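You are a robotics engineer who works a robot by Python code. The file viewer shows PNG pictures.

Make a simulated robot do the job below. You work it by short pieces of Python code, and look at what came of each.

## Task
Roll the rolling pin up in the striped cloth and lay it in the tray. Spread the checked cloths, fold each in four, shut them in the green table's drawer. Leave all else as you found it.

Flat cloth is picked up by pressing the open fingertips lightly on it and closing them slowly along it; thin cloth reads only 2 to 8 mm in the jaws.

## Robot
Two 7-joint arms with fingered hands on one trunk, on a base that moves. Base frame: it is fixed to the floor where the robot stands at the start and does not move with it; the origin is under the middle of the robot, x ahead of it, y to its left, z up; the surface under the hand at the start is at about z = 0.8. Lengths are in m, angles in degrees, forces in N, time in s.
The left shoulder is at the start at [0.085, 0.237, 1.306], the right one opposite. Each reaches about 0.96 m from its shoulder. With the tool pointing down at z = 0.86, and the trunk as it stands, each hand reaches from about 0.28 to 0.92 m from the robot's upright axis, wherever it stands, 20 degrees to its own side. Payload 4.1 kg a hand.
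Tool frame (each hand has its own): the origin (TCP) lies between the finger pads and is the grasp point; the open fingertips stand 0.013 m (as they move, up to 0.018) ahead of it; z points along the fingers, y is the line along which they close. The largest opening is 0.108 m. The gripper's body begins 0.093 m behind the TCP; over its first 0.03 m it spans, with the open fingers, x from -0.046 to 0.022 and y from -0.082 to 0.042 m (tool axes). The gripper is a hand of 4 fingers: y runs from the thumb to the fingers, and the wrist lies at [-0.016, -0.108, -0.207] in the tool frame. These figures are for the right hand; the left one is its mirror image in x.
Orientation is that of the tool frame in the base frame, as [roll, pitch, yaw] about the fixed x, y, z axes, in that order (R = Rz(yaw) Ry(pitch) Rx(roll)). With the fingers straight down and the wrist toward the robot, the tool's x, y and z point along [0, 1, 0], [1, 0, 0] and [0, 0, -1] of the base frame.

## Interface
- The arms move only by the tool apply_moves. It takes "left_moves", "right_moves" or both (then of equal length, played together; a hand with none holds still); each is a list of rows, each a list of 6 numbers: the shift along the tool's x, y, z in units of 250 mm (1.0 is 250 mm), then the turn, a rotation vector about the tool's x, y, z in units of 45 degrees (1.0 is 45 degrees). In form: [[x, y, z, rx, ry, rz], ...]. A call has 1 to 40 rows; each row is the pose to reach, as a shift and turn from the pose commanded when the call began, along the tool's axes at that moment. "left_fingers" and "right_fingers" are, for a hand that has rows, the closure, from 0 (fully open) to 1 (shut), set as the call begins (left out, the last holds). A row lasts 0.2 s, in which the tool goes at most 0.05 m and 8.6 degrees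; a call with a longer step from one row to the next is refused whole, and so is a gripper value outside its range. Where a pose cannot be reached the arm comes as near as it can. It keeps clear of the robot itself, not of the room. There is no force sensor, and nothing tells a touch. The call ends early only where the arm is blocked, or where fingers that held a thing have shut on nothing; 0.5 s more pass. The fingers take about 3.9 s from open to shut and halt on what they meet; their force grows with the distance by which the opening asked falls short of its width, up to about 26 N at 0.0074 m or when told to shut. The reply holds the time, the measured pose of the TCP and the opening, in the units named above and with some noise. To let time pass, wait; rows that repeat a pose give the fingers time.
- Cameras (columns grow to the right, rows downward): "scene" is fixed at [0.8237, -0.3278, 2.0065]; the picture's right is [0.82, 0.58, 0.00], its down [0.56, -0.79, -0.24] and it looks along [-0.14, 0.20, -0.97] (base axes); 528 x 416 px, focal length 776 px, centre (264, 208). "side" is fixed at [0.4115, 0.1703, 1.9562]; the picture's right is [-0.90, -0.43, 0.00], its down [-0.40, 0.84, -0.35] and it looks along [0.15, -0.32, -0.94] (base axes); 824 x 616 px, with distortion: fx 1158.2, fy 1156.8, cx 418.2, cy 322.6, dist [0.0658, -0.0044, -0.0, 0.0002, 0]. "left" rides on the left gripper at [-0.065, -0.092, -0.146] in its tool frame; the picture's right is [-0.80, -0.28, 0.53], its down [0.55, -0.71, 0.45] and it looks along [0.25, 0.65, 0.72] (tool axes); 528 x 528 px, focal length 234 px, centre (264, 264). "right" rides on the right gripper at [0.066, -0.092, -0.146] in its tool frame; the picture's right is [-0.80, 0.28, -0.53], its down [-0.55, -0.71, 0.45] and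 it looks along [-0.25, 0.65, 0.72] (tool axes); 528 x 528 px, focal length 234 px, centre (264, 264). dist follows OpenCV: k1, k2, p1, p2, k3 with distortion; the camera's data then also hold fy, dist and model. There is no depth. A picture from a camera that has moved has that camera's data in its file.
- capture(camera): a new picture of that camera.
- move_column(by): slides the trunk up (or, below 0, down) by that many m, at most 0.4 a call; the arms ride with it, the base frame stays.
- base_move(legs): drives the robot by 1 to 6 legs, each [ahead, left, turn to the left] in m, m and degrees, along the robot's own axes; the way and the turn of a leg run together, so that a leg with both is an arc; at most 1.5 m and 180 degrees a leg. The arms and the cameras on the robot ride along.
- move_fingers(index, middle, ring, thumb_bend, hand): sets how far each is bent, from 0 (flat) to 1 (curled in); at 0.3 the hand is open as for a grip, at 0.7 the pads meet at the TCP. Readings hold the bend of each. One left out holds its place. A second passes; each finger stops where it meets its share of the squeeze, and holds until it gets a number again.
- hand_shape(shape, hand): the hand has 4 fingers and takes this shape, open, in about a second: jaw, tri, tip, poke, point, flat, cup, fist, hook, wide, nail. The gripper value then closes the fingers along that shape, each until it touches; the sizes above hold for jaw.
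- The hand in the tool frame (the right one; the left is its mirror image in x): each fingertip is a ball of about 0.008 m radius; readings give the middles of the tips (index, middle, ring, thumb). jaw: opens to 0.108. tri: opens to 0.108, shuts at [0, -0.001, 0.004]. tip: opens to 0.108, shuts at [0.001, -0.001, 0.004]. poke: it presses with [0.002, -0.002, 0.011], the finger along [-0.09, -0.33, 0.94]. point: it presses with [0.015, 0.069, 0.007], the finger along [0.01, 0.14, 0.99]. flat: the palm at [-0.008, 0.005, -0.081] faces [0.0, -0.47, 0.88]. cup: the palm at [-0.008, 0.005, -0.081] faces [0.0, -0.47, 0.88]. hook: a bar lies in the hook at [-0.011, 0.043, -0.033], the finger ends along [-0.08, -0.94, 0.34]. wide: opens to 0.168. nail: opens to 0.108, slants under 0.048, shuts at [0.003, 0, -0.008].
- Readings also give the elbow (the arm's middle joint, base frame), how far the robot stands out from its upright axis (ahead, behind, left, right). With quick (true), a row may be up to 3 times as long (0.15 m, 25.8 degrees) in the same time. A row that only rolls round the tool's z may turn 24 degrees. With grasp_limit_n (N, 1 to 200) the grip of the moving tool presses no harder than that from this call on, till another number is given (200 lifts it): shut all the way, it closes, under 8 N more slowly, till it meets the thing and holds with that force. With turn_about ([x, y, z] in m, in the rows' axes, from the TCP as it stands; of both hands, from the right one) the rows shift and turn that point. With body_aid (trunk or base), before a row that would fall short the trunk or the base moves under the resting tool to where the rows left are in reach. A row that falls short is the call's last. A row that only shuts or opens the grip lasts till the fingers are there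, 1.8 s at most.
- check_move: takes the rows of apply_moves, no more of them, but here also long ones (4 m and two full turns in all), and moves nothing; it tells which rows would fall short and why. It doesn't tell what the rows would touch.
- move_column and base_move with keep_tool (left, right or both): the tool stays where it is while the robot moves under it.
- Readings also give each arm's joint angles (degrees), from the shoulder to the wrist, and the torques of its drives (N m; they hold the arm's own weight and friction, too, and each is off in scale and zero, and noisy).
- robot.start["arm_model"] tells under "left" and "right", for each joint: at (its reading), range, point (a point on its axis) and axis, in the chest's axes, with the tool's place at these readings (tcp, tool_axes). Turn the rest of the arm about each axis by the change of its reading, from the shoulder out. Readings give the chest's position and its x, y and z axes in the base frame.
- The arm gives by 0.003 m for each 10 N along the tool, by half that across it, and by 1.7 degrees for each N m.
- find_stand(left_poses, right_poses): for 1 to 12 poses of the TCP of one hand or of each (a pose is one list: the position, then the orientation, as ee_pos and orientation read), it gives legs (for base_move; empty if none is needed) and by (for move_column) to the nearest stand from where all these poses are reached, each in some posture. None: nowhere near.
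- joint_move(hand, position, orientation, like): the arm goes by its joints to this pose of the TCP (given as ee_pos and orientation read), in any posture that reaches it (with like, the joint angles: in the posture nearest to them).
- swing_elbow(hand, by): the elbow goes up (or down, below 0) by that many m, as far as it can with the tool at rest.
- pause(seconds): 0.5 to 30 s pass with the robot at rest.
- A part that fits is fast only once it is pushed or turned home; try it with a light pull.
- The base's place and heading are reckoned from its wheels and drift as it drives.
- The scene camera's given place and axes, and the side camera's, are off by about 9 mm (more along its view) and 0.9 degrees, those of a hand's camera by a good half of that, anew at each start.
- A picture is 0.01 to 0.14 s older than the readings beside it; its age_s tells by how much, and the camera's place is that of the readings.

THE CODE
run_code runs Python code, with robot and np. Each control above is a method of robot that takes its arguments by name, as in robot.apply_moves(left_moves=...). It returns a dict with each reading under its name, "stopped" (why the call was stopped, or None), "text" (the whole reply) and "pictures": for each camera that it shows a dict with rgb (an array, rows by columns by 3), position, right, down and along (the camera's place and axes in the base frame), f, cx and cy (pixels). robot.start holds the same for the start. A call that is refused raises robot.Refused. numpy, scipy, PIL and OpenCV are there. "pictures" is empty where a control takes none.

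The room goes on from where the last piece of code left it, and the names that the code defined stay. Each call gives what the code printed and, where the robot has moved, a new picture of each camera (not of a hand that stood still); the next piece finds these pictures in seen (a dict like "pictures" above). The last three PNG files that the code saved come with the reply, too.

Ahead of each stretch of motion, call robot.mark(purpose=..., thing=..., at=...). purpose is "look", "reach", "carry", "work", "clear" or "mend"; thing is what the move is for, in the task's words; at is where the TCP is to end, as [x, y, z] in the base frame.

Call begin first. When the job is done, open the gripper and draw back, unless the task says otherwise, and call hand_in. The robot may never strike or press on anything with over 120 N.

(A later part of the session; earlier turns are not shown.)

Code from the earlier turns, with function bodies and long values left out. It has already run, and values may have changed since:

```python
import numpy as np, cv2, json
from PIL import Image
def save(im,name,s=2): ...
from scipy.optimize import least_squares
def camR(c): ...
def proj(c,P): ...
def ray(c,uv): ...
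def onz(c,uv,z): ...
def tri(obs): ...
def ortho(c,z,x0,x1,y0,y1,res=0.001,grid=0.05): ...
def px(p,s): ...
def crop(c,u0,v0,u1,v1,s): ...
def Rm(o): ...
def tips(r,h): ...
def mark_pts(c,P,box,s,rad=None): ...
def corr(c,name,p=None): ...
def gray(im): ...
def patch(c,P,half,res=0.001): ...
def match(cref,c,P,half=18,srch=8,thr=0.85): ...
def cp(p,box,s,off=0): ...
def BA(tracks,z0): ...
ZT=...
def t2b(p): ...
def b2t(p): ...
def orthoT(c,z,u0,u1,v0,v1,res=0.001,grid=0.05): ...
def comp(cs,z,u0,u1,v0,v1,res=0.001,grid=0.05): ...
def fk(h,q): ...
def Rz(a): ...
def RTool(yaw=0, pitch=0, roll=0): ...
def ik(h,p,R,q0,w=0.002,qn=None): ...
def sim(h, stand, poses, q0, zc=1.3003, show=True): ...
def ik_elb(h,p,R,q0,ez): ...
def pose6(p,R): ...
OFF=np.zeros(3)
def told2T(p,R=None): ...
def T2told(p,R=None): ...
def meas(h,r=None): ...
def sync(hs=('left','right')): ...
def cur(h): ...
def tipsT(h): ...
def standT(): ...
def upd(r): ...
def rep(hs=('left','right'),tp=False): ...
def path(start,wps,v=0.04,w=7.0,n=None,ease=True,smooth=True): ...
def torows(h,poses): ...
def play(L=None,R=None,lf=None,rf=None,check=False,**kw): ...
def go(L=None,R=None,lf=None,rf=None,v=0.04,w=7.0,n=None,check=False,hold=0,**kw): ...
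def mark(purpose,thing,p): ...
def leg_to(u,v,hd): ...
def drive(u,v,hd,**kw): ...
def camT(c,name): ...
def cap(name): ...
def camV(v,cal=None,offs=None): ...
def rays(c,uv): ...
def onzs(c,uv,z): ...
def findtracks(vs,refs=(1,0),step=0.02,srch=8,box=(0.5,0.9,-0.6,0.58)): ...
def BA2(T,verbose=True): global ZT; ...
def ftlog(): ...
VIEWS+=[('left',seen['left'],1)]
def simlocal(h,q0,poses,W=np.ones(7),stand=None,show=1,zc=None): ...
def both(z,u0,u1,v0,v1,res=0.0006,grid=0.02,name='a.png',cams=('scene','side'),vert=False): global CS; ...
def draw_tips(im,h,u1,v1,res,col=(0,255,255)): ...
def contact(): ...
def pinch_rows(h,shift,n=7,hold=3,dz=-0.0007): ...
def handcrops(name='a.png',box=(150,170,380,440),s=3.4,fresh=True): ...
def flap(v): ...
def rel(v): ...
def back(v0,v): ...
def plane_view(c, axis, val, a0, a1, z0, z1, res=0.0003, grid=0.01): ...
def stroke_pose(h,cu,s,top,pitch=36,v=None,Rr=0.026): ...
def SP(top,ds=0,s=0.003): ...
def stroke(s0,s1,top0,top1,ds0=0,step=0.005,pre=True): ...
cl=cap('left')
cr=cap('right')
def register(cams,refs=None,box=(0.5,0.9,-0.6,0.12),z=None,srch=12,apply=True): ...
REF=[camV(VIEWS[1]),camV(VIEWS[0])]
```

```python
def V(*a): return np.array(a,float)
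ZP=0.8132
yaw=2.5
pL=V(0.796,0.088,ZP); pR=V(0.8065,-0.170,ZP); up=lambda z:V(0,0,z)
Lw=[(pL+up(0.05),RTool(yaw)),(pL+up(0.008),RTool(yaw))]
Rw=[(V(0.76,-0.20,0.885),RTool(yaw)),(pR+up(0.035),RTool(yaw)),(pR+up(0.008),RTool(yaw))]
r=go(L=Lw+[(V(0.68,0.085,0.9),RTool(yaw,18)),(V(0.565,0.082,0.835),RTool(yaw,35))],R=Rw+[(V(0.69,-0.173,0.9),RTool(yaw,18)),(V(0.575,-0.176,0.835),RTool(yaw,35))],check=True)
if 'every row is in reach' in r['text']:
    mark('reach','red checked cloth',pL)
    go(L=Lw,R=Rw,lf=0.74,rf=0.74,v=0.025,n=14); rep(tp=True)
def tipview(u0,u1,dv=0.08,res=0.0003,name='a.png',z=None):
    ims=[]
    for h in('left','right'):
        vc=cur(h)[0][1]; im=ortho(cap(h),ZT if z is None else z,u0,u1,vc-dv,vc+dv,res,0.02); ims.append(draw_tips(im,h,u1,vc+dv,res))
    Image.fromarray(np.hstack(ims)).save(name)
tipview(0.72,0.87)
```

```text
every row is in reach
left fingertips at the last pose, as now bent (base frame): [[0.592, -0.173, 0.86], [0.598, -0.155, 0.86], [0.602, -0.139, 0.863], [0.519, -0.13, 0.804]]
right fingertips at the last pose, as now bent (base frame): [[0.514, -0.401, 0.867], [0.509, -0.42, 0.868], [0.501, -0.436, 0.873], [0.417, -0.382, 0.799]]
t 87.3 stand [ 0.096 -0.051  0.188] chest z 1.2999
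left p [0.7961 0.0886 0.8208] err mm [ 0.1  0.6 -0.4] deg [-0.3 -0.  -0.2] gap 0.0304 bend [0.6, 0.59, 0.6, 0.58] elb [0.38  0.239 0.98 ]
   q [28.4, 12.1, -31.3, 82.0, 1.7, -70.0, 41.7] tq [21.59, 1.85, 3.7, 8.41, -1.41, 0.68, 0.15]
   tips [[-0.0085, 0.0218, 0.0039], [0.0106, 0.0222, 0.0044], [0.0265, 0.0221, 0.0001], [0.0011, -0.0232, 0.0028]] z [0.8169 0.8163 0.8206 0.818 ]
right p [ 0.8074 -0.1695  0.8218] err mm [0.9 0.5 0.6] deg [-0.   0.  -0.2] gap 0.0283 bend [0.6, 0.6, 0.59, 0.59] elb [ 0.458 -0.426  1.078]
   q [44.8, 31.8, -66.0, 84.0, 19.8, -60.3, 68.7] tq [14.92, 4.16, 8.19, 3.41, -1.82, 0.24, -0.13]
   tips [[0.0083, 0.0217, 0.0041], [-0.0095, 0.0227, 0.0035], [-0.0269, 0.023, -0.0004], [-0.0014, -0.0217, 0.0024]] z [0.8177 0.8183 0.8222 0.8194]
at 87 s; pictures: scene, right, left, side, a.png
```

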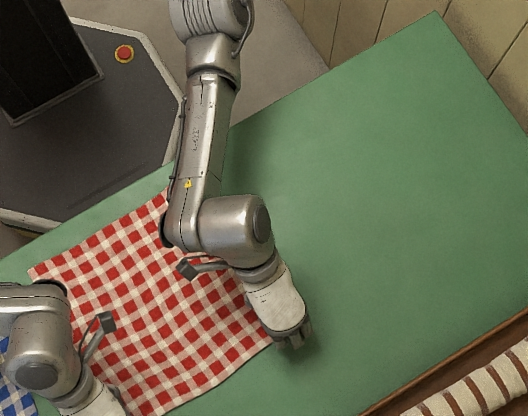

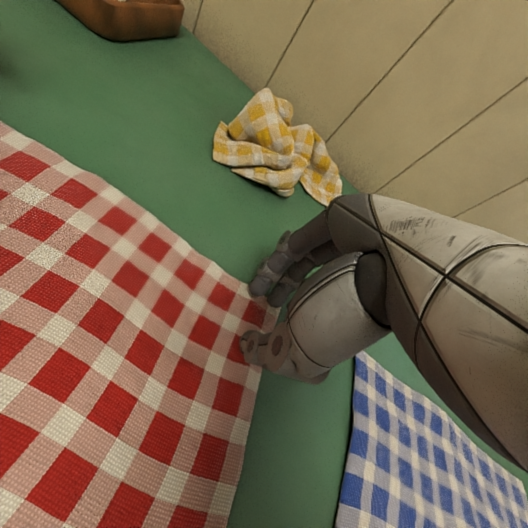

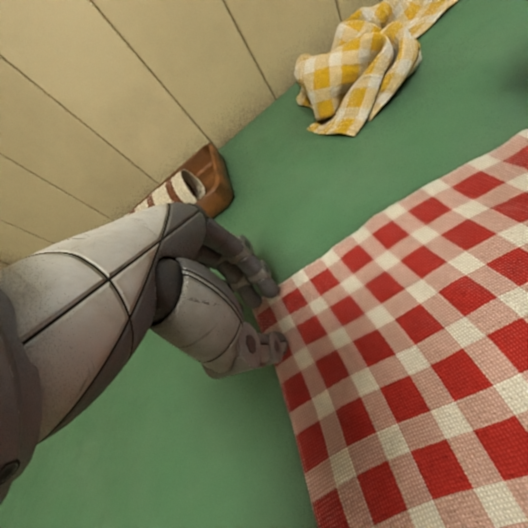

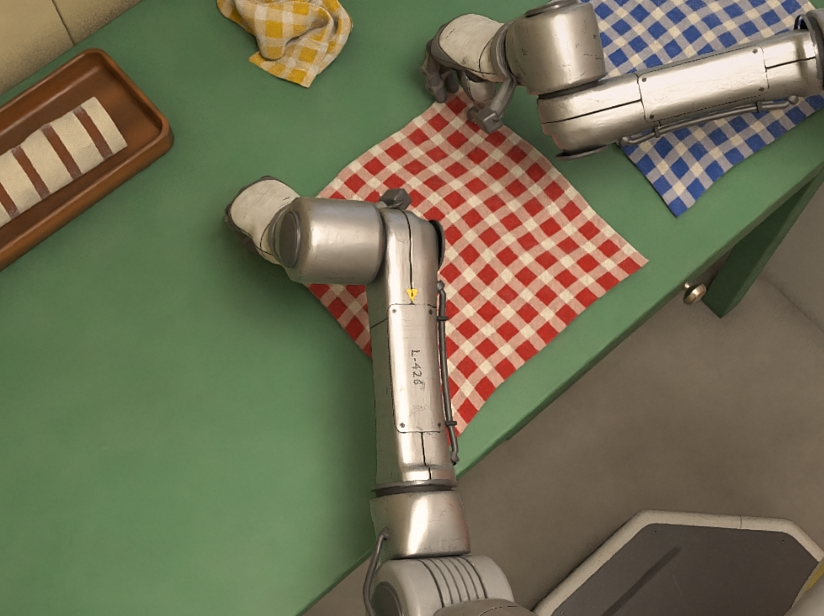

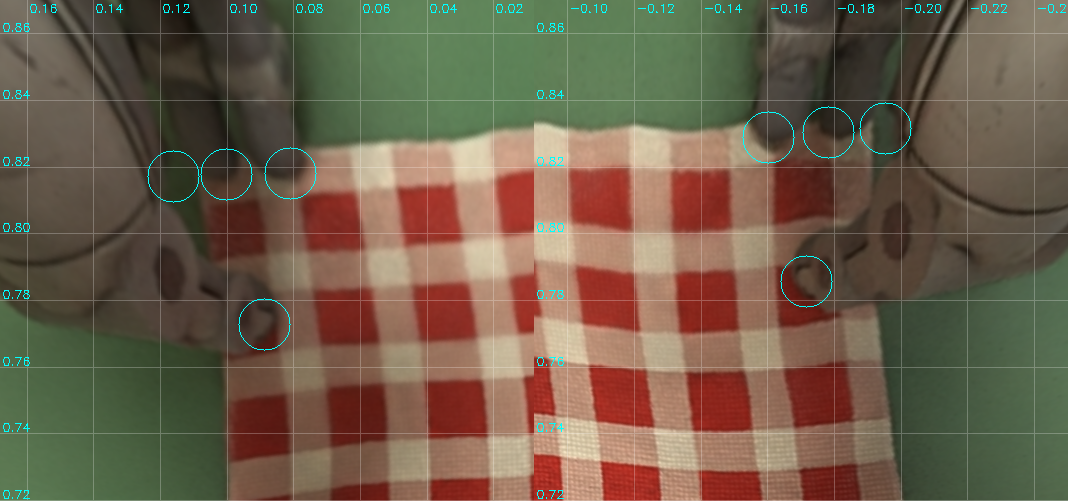

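```python
pL=V(0.796,0.084,ZP); pR=V(0.805,-0.172,ZP-0.0005)
go(L=[(pL,RTool(yaw))],R=[(pR,RTool(yaw))],v=0.005); rep()
mark('work','red checked cloth',(0.565,0.080,0.835))
play(L=pinch_rows('left',-0.014,n=6,hold=3,dz=-0.0003),R=pinch_rows('right',-0.014,n=6,hold=3,dz=-0.0003),lf=1,rf=1); rep(tp=True)
handcrops()
```

```text
t 88.6 stand [ 0.096 -0.051  0.188] chest z 1.3
left p [0.7967 0.0847 0.8136] err mm [0.7 0.7 0.4] deg [-0.3 -0.1 -0.2] gap 0.0281 bend [0.61, 0.6, 0.62, 0.6] elb [0.38  0.236 0.979]
   q [28.4, 11.6, -31.6, 80.6, 1.0, -68.8, 42.2] tq [19.84, 0.91, 2.94, 7.6, -1.07, 0.51, 0.11]
right p [ 0.8055 -0.1717  0.8137] err mm [0.5 0.3 1. ] deg [ 0.1 -0.1 -0.2] gap 0.0283 bend [0.6, 0.6, 0.59, 0.59] elb [ 0.454 -0.426  1.074]
   q [44.1, 31.6, -66.1, 83.2, 19.0, -59.3, 68.8] tq [13.53, 4.47, 7.51, 3.31, -1.62, 0.12, -0.08]
t 90.9 stand [ 0.096 -0.051  0.188] chest z 1.3005
left p [0.7822 0.0843 0.814 ] err mm [0.1 0.9 1.1] deg [-0.1 -0.1 -0.2] gap 0.0 bend [0.7, 0.71, 0.72, 0.7] elb [0.368 0.238 0.973]
   q [26.5, 11.7, -31.8, 83.6, 0.0, -70.1, 42.3] tq [17.03, 1.28, 3.01, 7.1, -0.62, 0.38, 0.1]
   tips [[-0.011, 0.0019, 0.004], [0.0076, 0.004, 0.0056], [0.0263, 0.0009, -0.0001], [-0.0015, -0.003, 0.003]] z [0.81   0.8084 0.8141 0.811 ]
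right p [ 0.7916 -0.1727  0.8136] err mm [ 0.6 -0.1  1.2] deg [ 0.1 -0.1 -0.2] gap 0.0 bend [0.69, 0.73, 0.72, 0.7] elb [ 0.449 -0.434  1.074]
   q [43.2, 32.9, -67.0, 86.2, 18.1, -60.4, 70.6] tq [13.69, 4.18, 7.05, 3.61, -1.52, 0.35, -0.11]
   tips [[0.0104, 0.0026, 0.0045], [-0.0096, -0.003, 0.002], [-0.0272, -0.0003, 0.0011], [0.0023, -0.0001, 0.0019]] z [0.8091 0.8116 0.8125 0.8117]
at 91 s; pictures: scene, right, left, side, a.png
```

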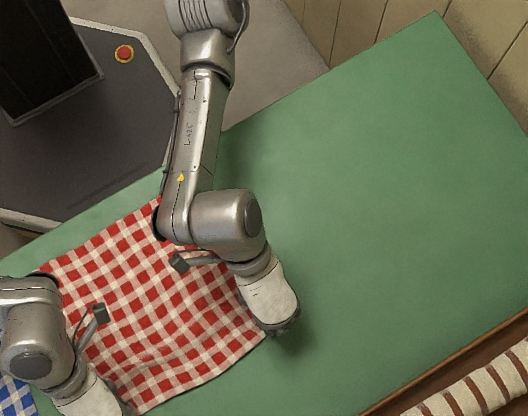

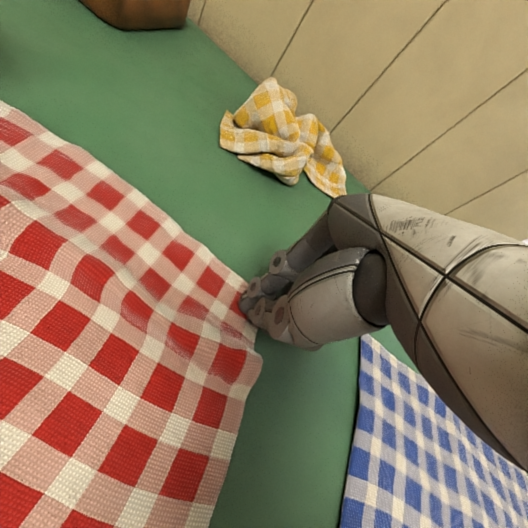

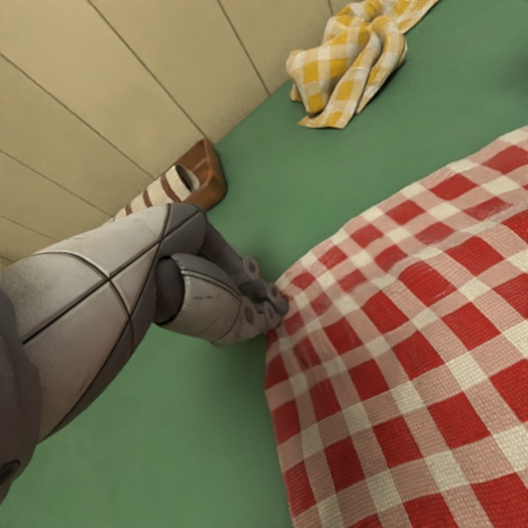

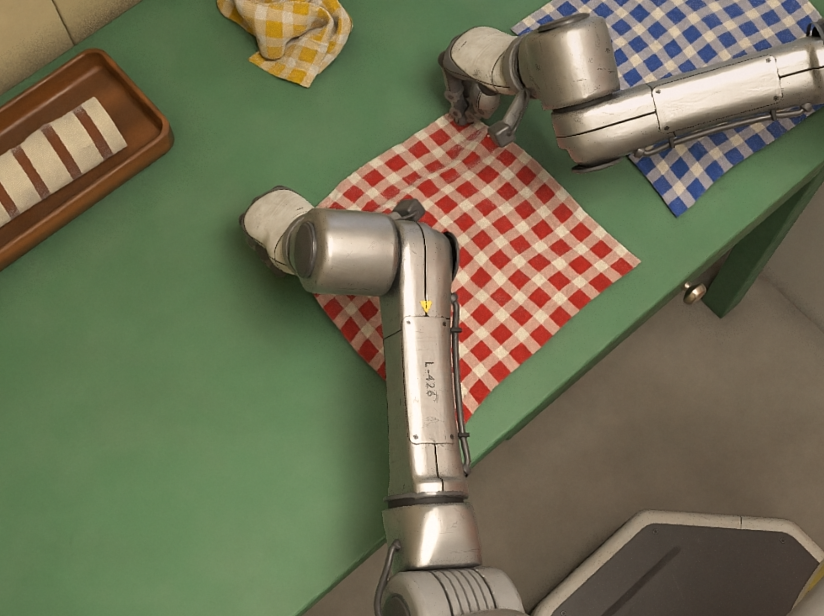

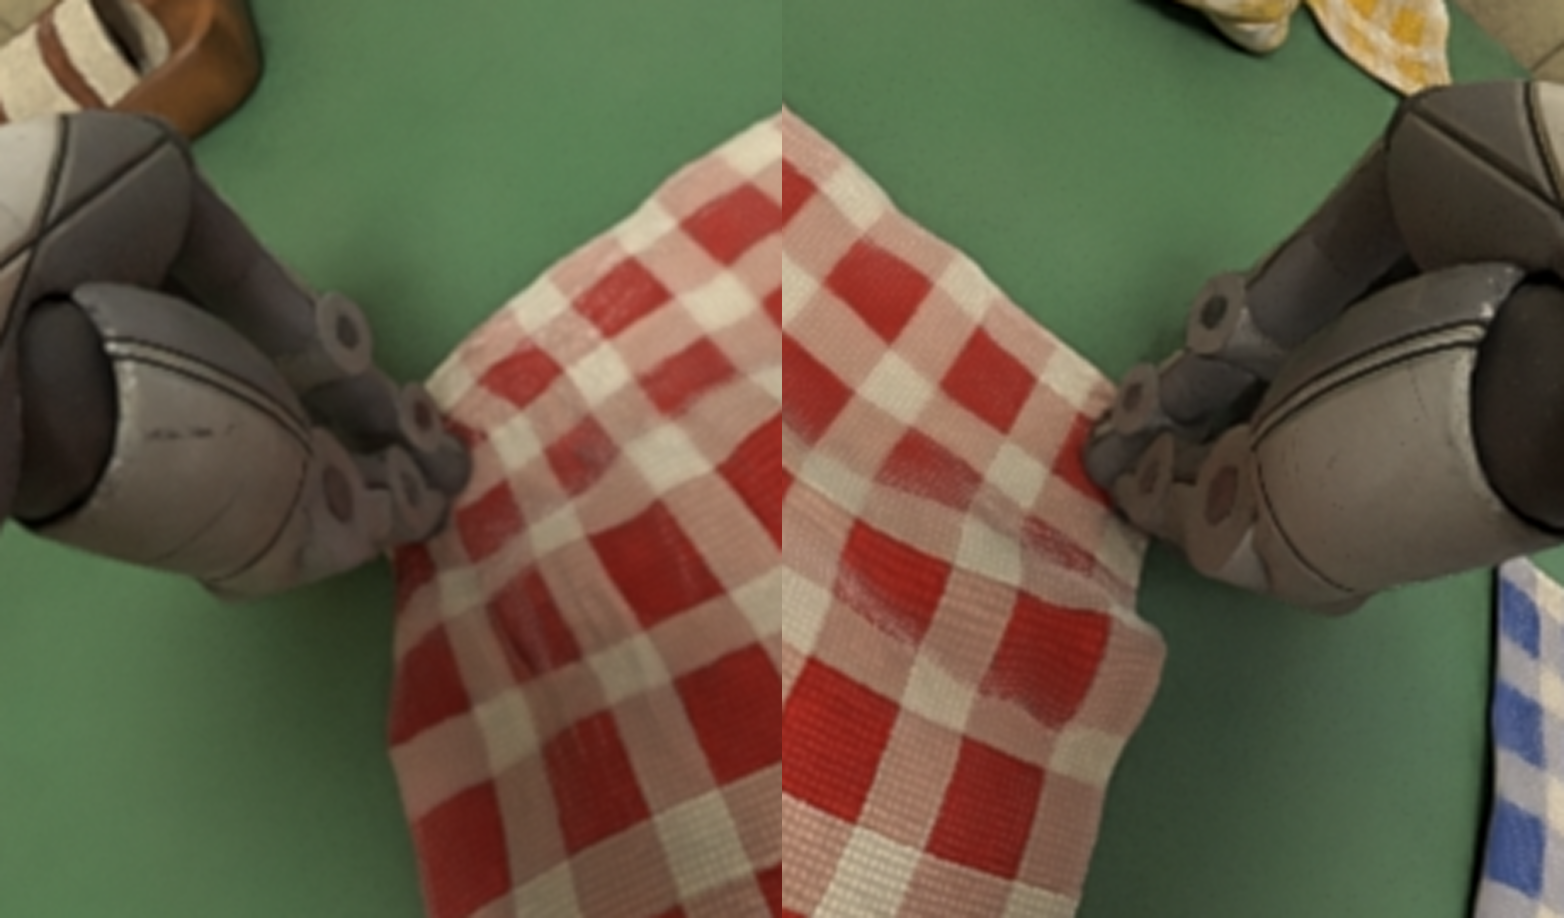

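```python
go(L=[(V(0.772,0.084,0.84),RTool(yaw,3)),(V(0.715,0.083,0.90),RTool(yaw,14))],R=[(V(0.782,-0.172,0.84),RTool(yaw,3)),(V(0.725,-0.174,0.90),RTool(yaw,14))],v=0.018); rep(tp=True)
handcrops()
```

```text
t 95.2 stand [ 0.096 -0.051  0.188] chest z 1.3006
left p [0.7152 0.0839 0.8998] err mm [ 0.2  0.9 -0.2] deg [-0.1 -0.  -0.1] gap 0.0 bend [0.7, 0.71, 0.72, 0.7] elb [0.298 0.264 0.945]
   q [15.5, 14.4, -34.8, 108.8, -14.2, -74.9, 45.4] tq [15.77, -0.16, 3.83, 7.84, -1.38, 0.72, 0.04]
   tips [[-0.0097, 0.0021, 0.0045], [0.0076, 0.004, 0.0056], [0.0263, 0.0009, -0.0001], [-0.0015, -0.003, 0.003]] z [0.896  0.8953 0.9001 0.8962]
right p [ 0.7256 -0.1738  0.9006] err mm [0.6 0.2 0.6] deg [-0.1 -0.1 -0. ] gap 0.0 bend [0.68, 0.72, 0.71, 0.72] elb [ 0.402 -0.489  1.067]
   q [35.6, 40.6, -65.5, 111.1, -1.7, -71.6, 79.3] tq [12.03, 4.06, 7.73, 4.23, -2.05, 0.31, -0.16]
   tips [[0.0099, 0.0061, 0.0053], [-0.0104, -0.001, 0.003], [-0.0274, 0.0042, 0.0001], [0.0018, -0.0033, 0.0016]] z [0.8969 0.8975 0.9016 0.8982]
at 95 s; pictures: scene, right, left, side, a.png
```

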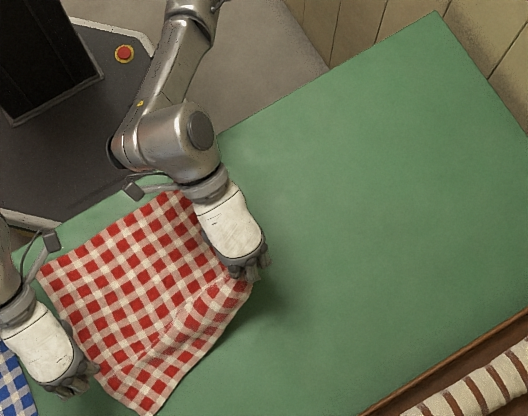

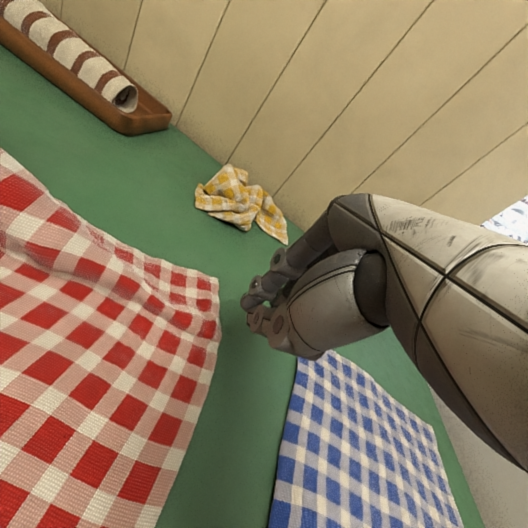

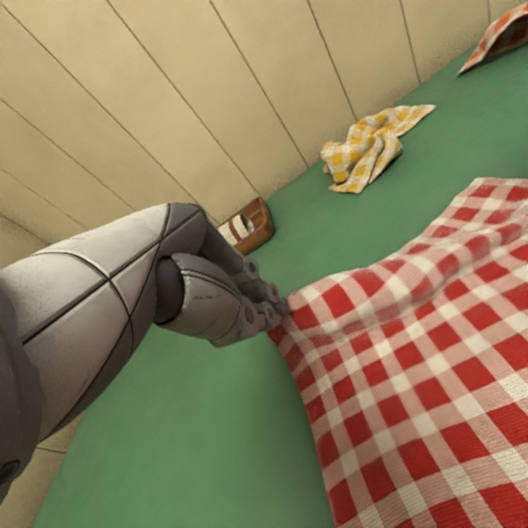

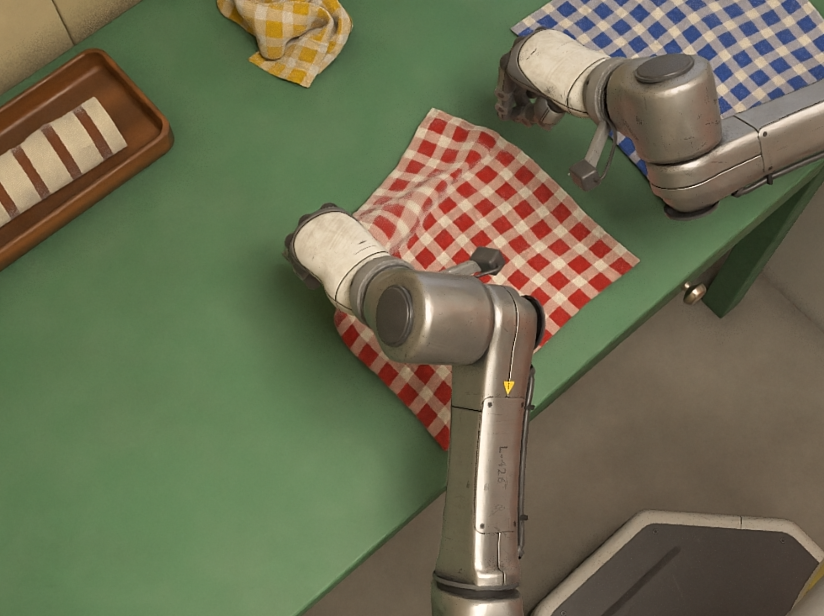

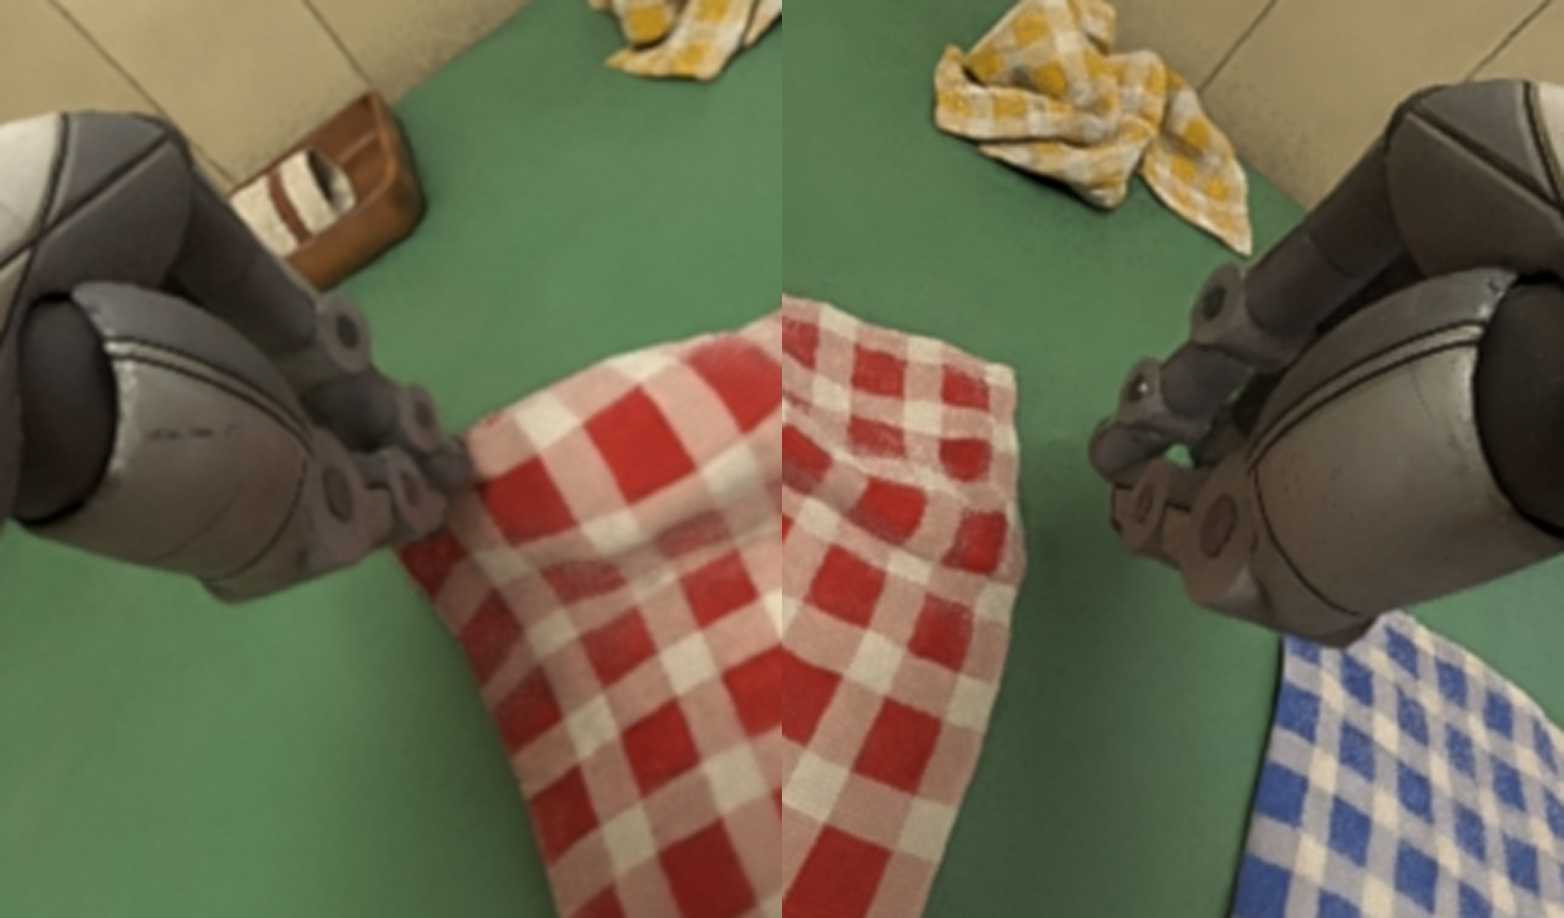

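```python
both(ZT,0.46,0.88,-0.25,0.16,res=0.00075,cams=('scene','side','right'),name='a.png')
```

```text
at 95 s; pictures: a.png
```

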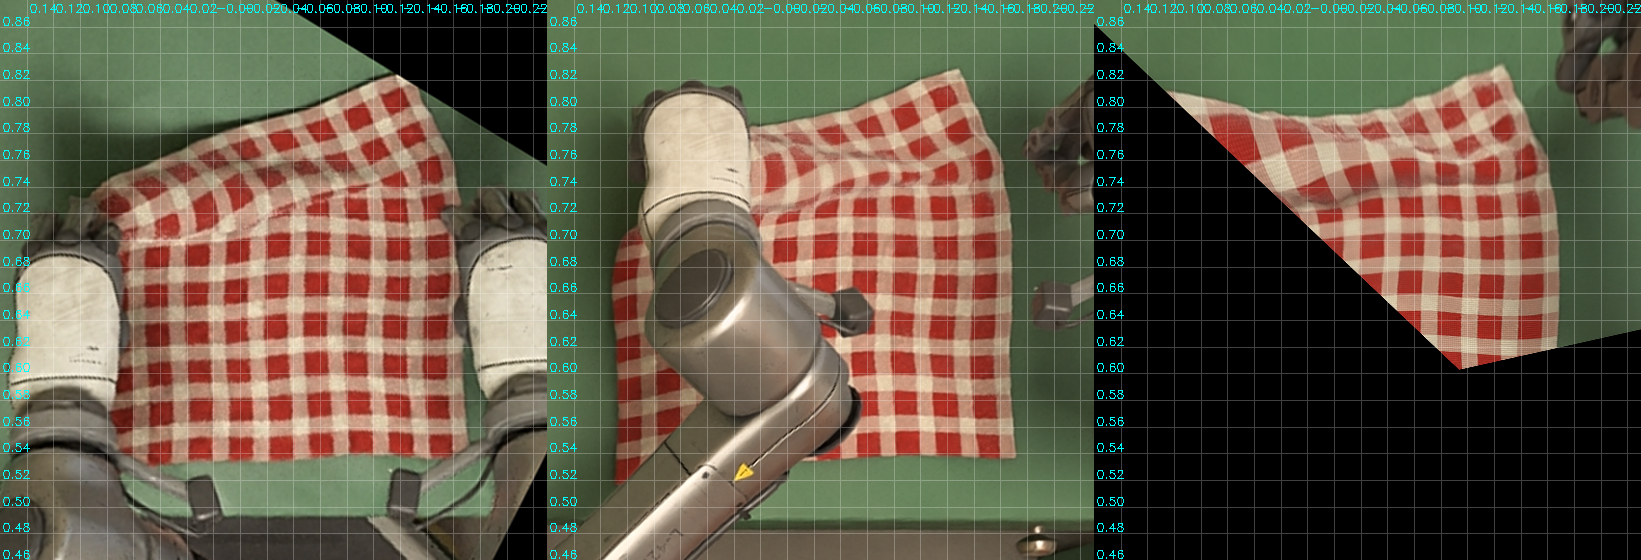

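```python
def ortho(c,z,x0,x1,y0,y1,res=0.001,grid=0.05):
    xs=np.arange(x1,x0,-res); ys=np.arange(y1,y0,-res)
    X,Y=np.meshgrid(xs,ys,indexing='ij')
    uv,d=proj(c,np.stack([X,Y,np.full_like(X,z)],-1)); uv[d<=0.01]=-100
    im=cv2.remap(np.ascontiguousarray(c['rgb']),uv[...,0].astype('f4'),uv[...,1].astype('f4'),cv2.INTER_CUBIC)
    if grid:
        ov=im.copy(); gx=np.arange(np.ceil(x0/grid-1e-6),np.floor(x1/grid+1e-6)+1).astype(int); gy=np.arange(np.ceil(y0/grid-1e-6),np.floor(y1/grid+1e-6)+1).astype(int)
        for i in gx: r=int(round((x1-i*grid)/res)); cv2.line(ov,(0,r),(im.shape[1],r),(255,255,255),1)
        for i in gy: r=int(round((y1-i*grid)/res)); cv2.line(ov,(r,0),(r,im.shape[0]),(255,255,255),1)
        im=cv2.addWeighted(im,0.8,ov,0.2,0); k=1 if grid/res>46 else 2
        for i in gx: r=int(round((x1-i*grid)/res)); cv2.putText(im,'%.2f'%(i*grid),(2,r-2),0,0.4,(0,255,255),1)
        for i in gy:
            if i%k==0: r=int(round((y1-i*grid)/res)); cv2.putText(im,'%.2f'%(i*grid),(r+2,12),0,0.4,(0,255,255),1); cv2.line(im,(r,0),(r,18),(0,255,255),1)
    return im
mark('mend','red checked cloth',(0.782,-0.134,0.812))
pR=V(0.782,-0.134,0.8120); Rr=RTool(20,2)
go(R=[(V(0.775,-0.14,0.86),Rr),(pR+up(0.012),Rr),(pR,Rr)],rf=0.66,v=0.013,w=4); rep(('right',),True)
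tipview(0.70,0.87,name='b.png')
```

```text
t 98.2 stand [ 0.096 -0.051  0.188] chest z 1.3003
right p [ 0.7826 -0.1338  0.8144] err mm [0.6 0.2 2.4] deg [-0.3  0.1  0.1] gap 0.0354 bend [0.56, 0.56, 0.56, 0.57] elb [ 0.458 -0.437  1.086]
   q [45.7, 34.0, -71.6, 87.2, 21.9, -49.5, 58.9] tq [12.66, 3.66, 6.35, 2.89, -1.09, 0.27, -0.12]
   tips [[0.0091, 0.0261, 0.0039], [-0.0094, 0.0261, 0.0045], [-0.0274, 0.0275, 0.0002], [-0.0019, -0.0269, 0.0027]] z [0.8113 0.8108 0.8152 0.8109]
at 98 s; pictures: scene, right, side, b.png
```

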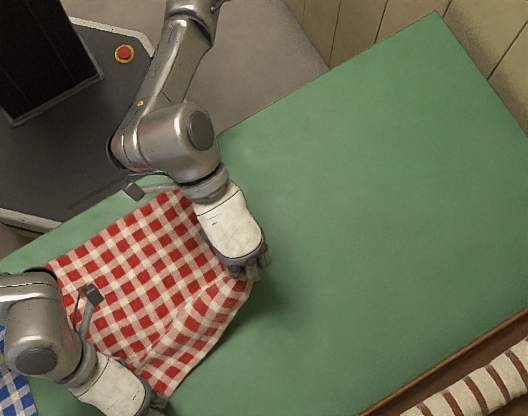

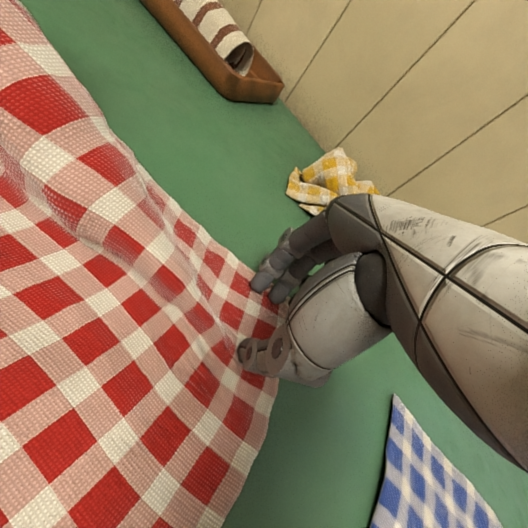

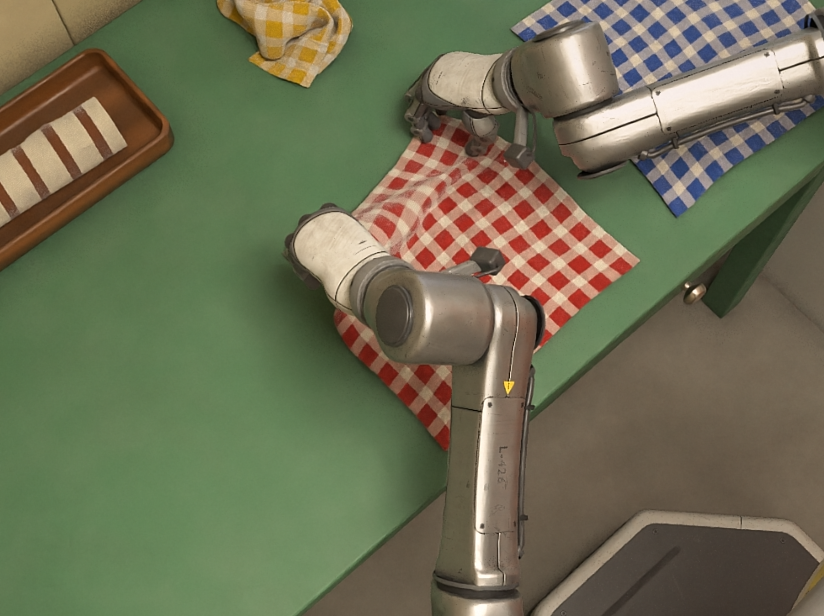

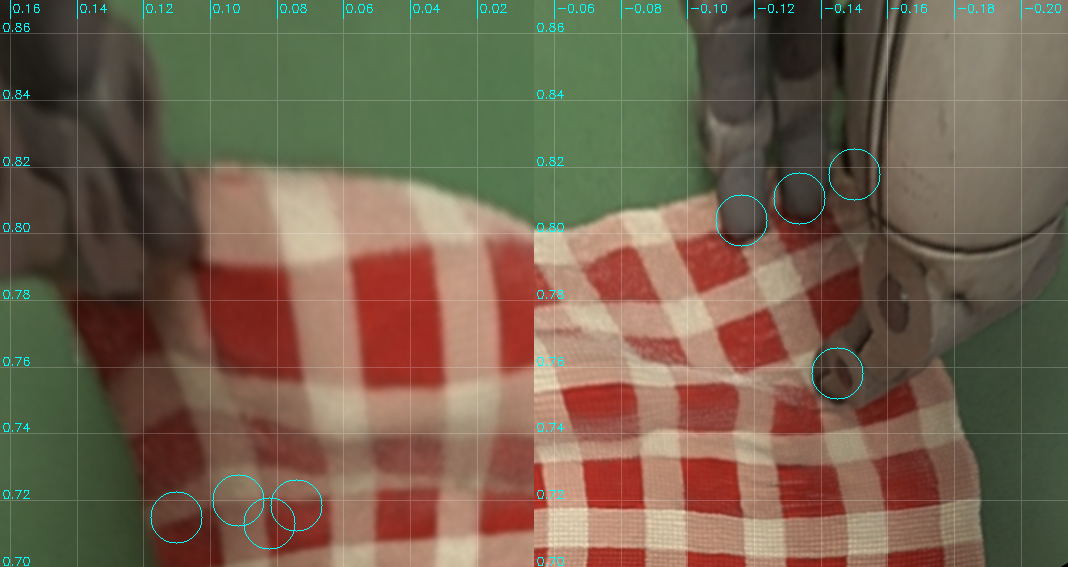

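```python
play(R=pinch_rows('right',-0.004,n=7,hold=3,dz=0),rf=1); rep(('right',),True)
i1=crop(cap('right'),150,170,380,440,3.4)
go(R=[(V(0.772,-0.142,0.84),RTool(16,4)),(V(0.745,-0.158,0.875),RTool(9,10))],v=0.016); rep(('right',),True)
Image.fromarray(np.hstack([i1,crop(cap('right'),150,170,380,440,3.4)])).save('a.png')
```

```text
t 102.6 stand [ 0.096 -0.051  0.188] chest z 1.3002
right p [ 0.7794 -0.1348  0.8136] err mm [1.2 0.6 1.6] deg [-0.1  0.1 -0. ] gap 0.0 bend [0.67, 0.75, 0.72, 0.7] elb [ 0.455 -0.44   1.085]
   q [45.1, 34.3, -71.4, 88.0, 21.3, -49.6, 59.3] tq [12.88, 3.97, 6.86, 2.82, -1.3, 0.13, -0.17]
   tips [[0.0101, 0.0058, 0.0045], [-0.0108, -0.0089, -0.0008], [-0.0275, -0.0016, 0.0003], [0.0026, -0.0002, 0.002]] z [0.8093 0.8141 0.8133 0.8116]
t 104.5 stand [ 0.096 -0.051  0.188] chest z 1.3008
right p [ 0.7457 -0.158   0.8751] err mm [ 0.7 -0.   0.1] deg [-0.2 -0.   0.1] gap 0.0 bend [0.67, 0.72, 0.71, 0.71] elb [ 0.418 -0.478  1.073]
   q [38.4, 39.1, -66.3, 104.3, 5.6, -63.5, 72.9] tq [13.01, 3.95, 7.86, 3.95, -1.93, 0.26, -0.17]
   tips [[0.0104, 0.0055, 0.0055], [-0.0105, -0.0012, 0.0026], [-0.0285, 0.0033, -0.0003], [0.0019, -0.0031, 0.0017]] z [0.8706 0.8724 0.8761 0.8729]
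at 104 s; pictures: scene, right, side, a.png
```

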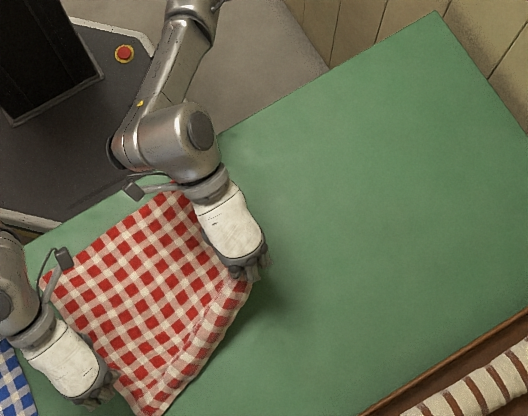

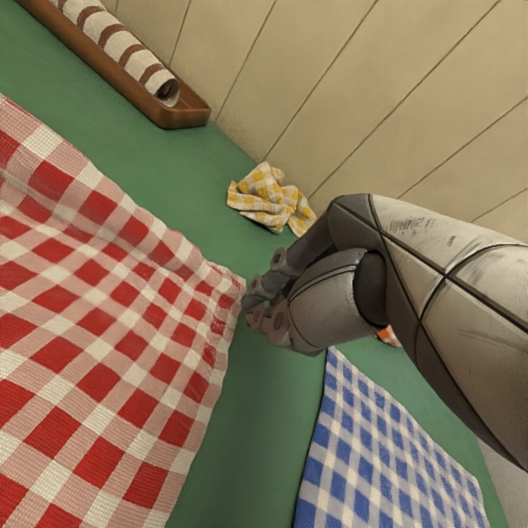

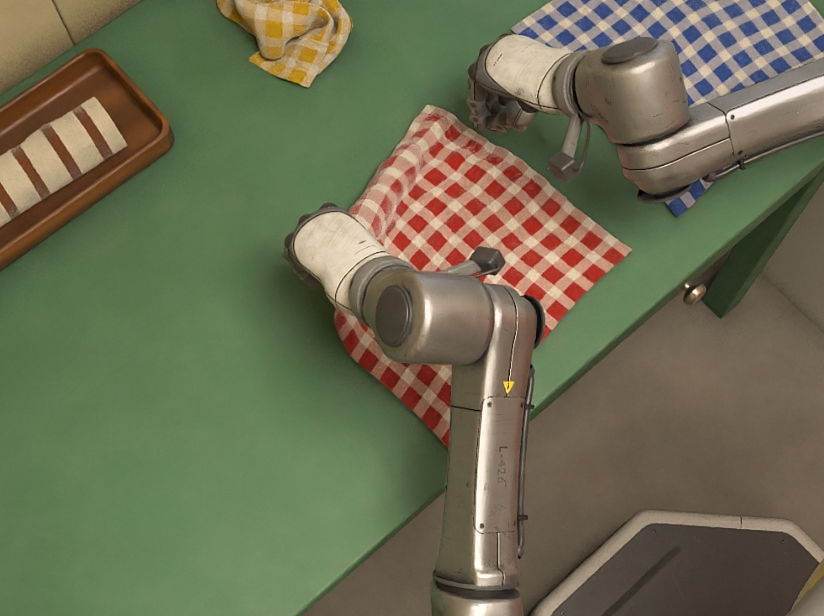

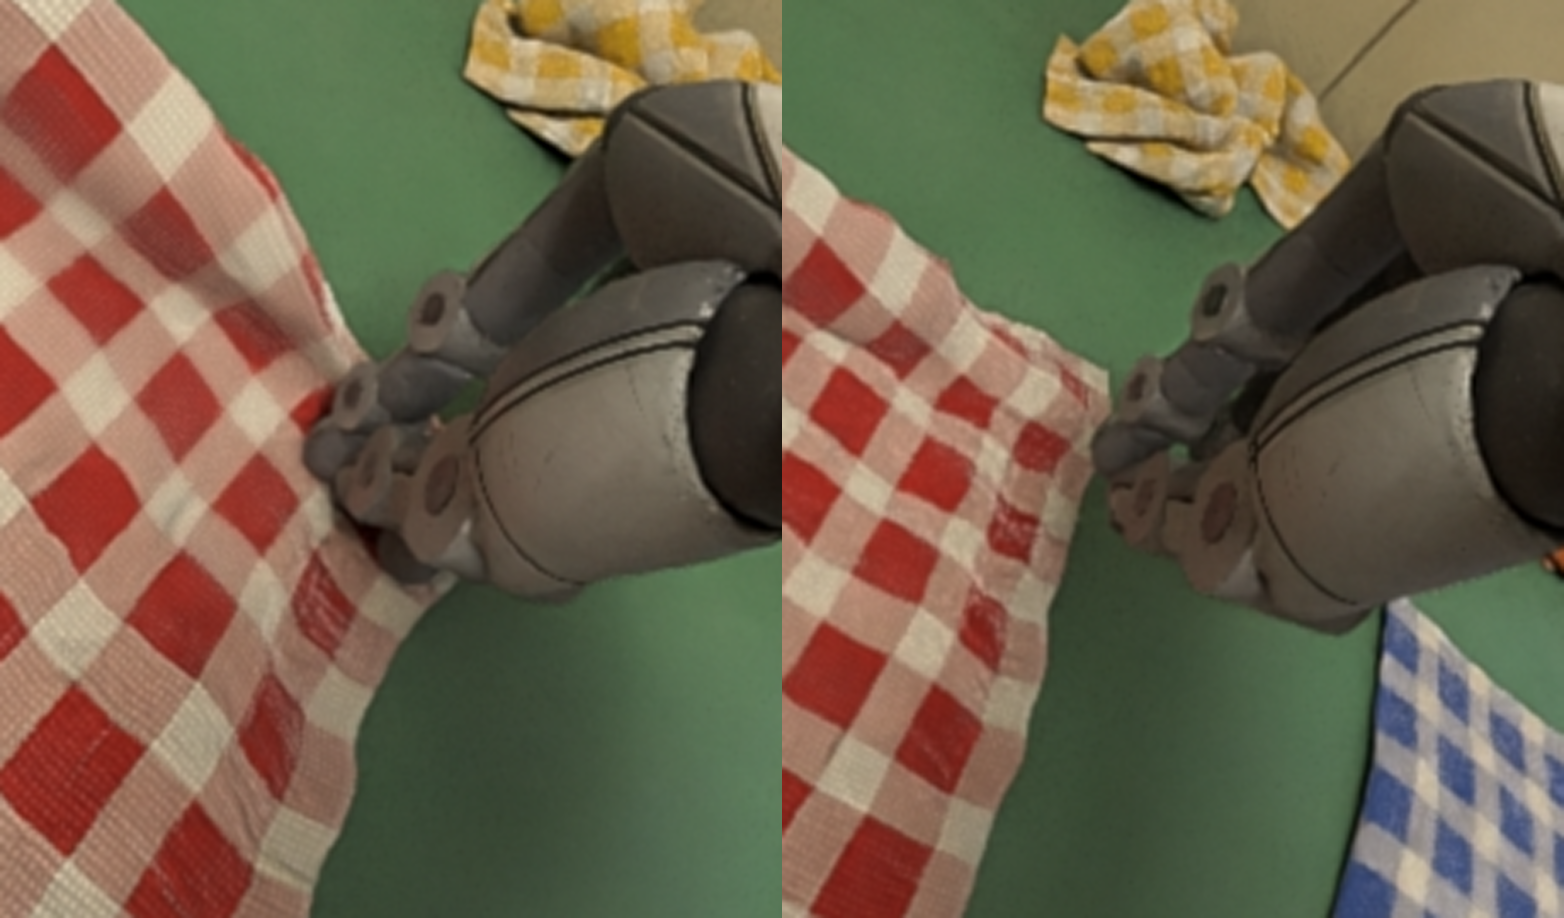

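```python
cl=cap('left'); sc_=cap('scene'); cr=cap('right')
Image.fromarray(np.hstack([mark_pts(cl,tipsT('left'),(230,260,330,360),8),mark_pts(cr,tipsT('right'),(200,260,300,360),8)])).save('b.png')
Image.fromarray(np.hstack([crop(cl,230,260,330,360,8),crop(sc_,200,230,300,330,8)])).save('c.png')
both(ZT,0.46,0.88,-0.25,0.16,res=0.00075,cams=('scene','side','right'),name='a.png')
```

```text
at 104 s; pictures: b.png, c.png, a.png
```

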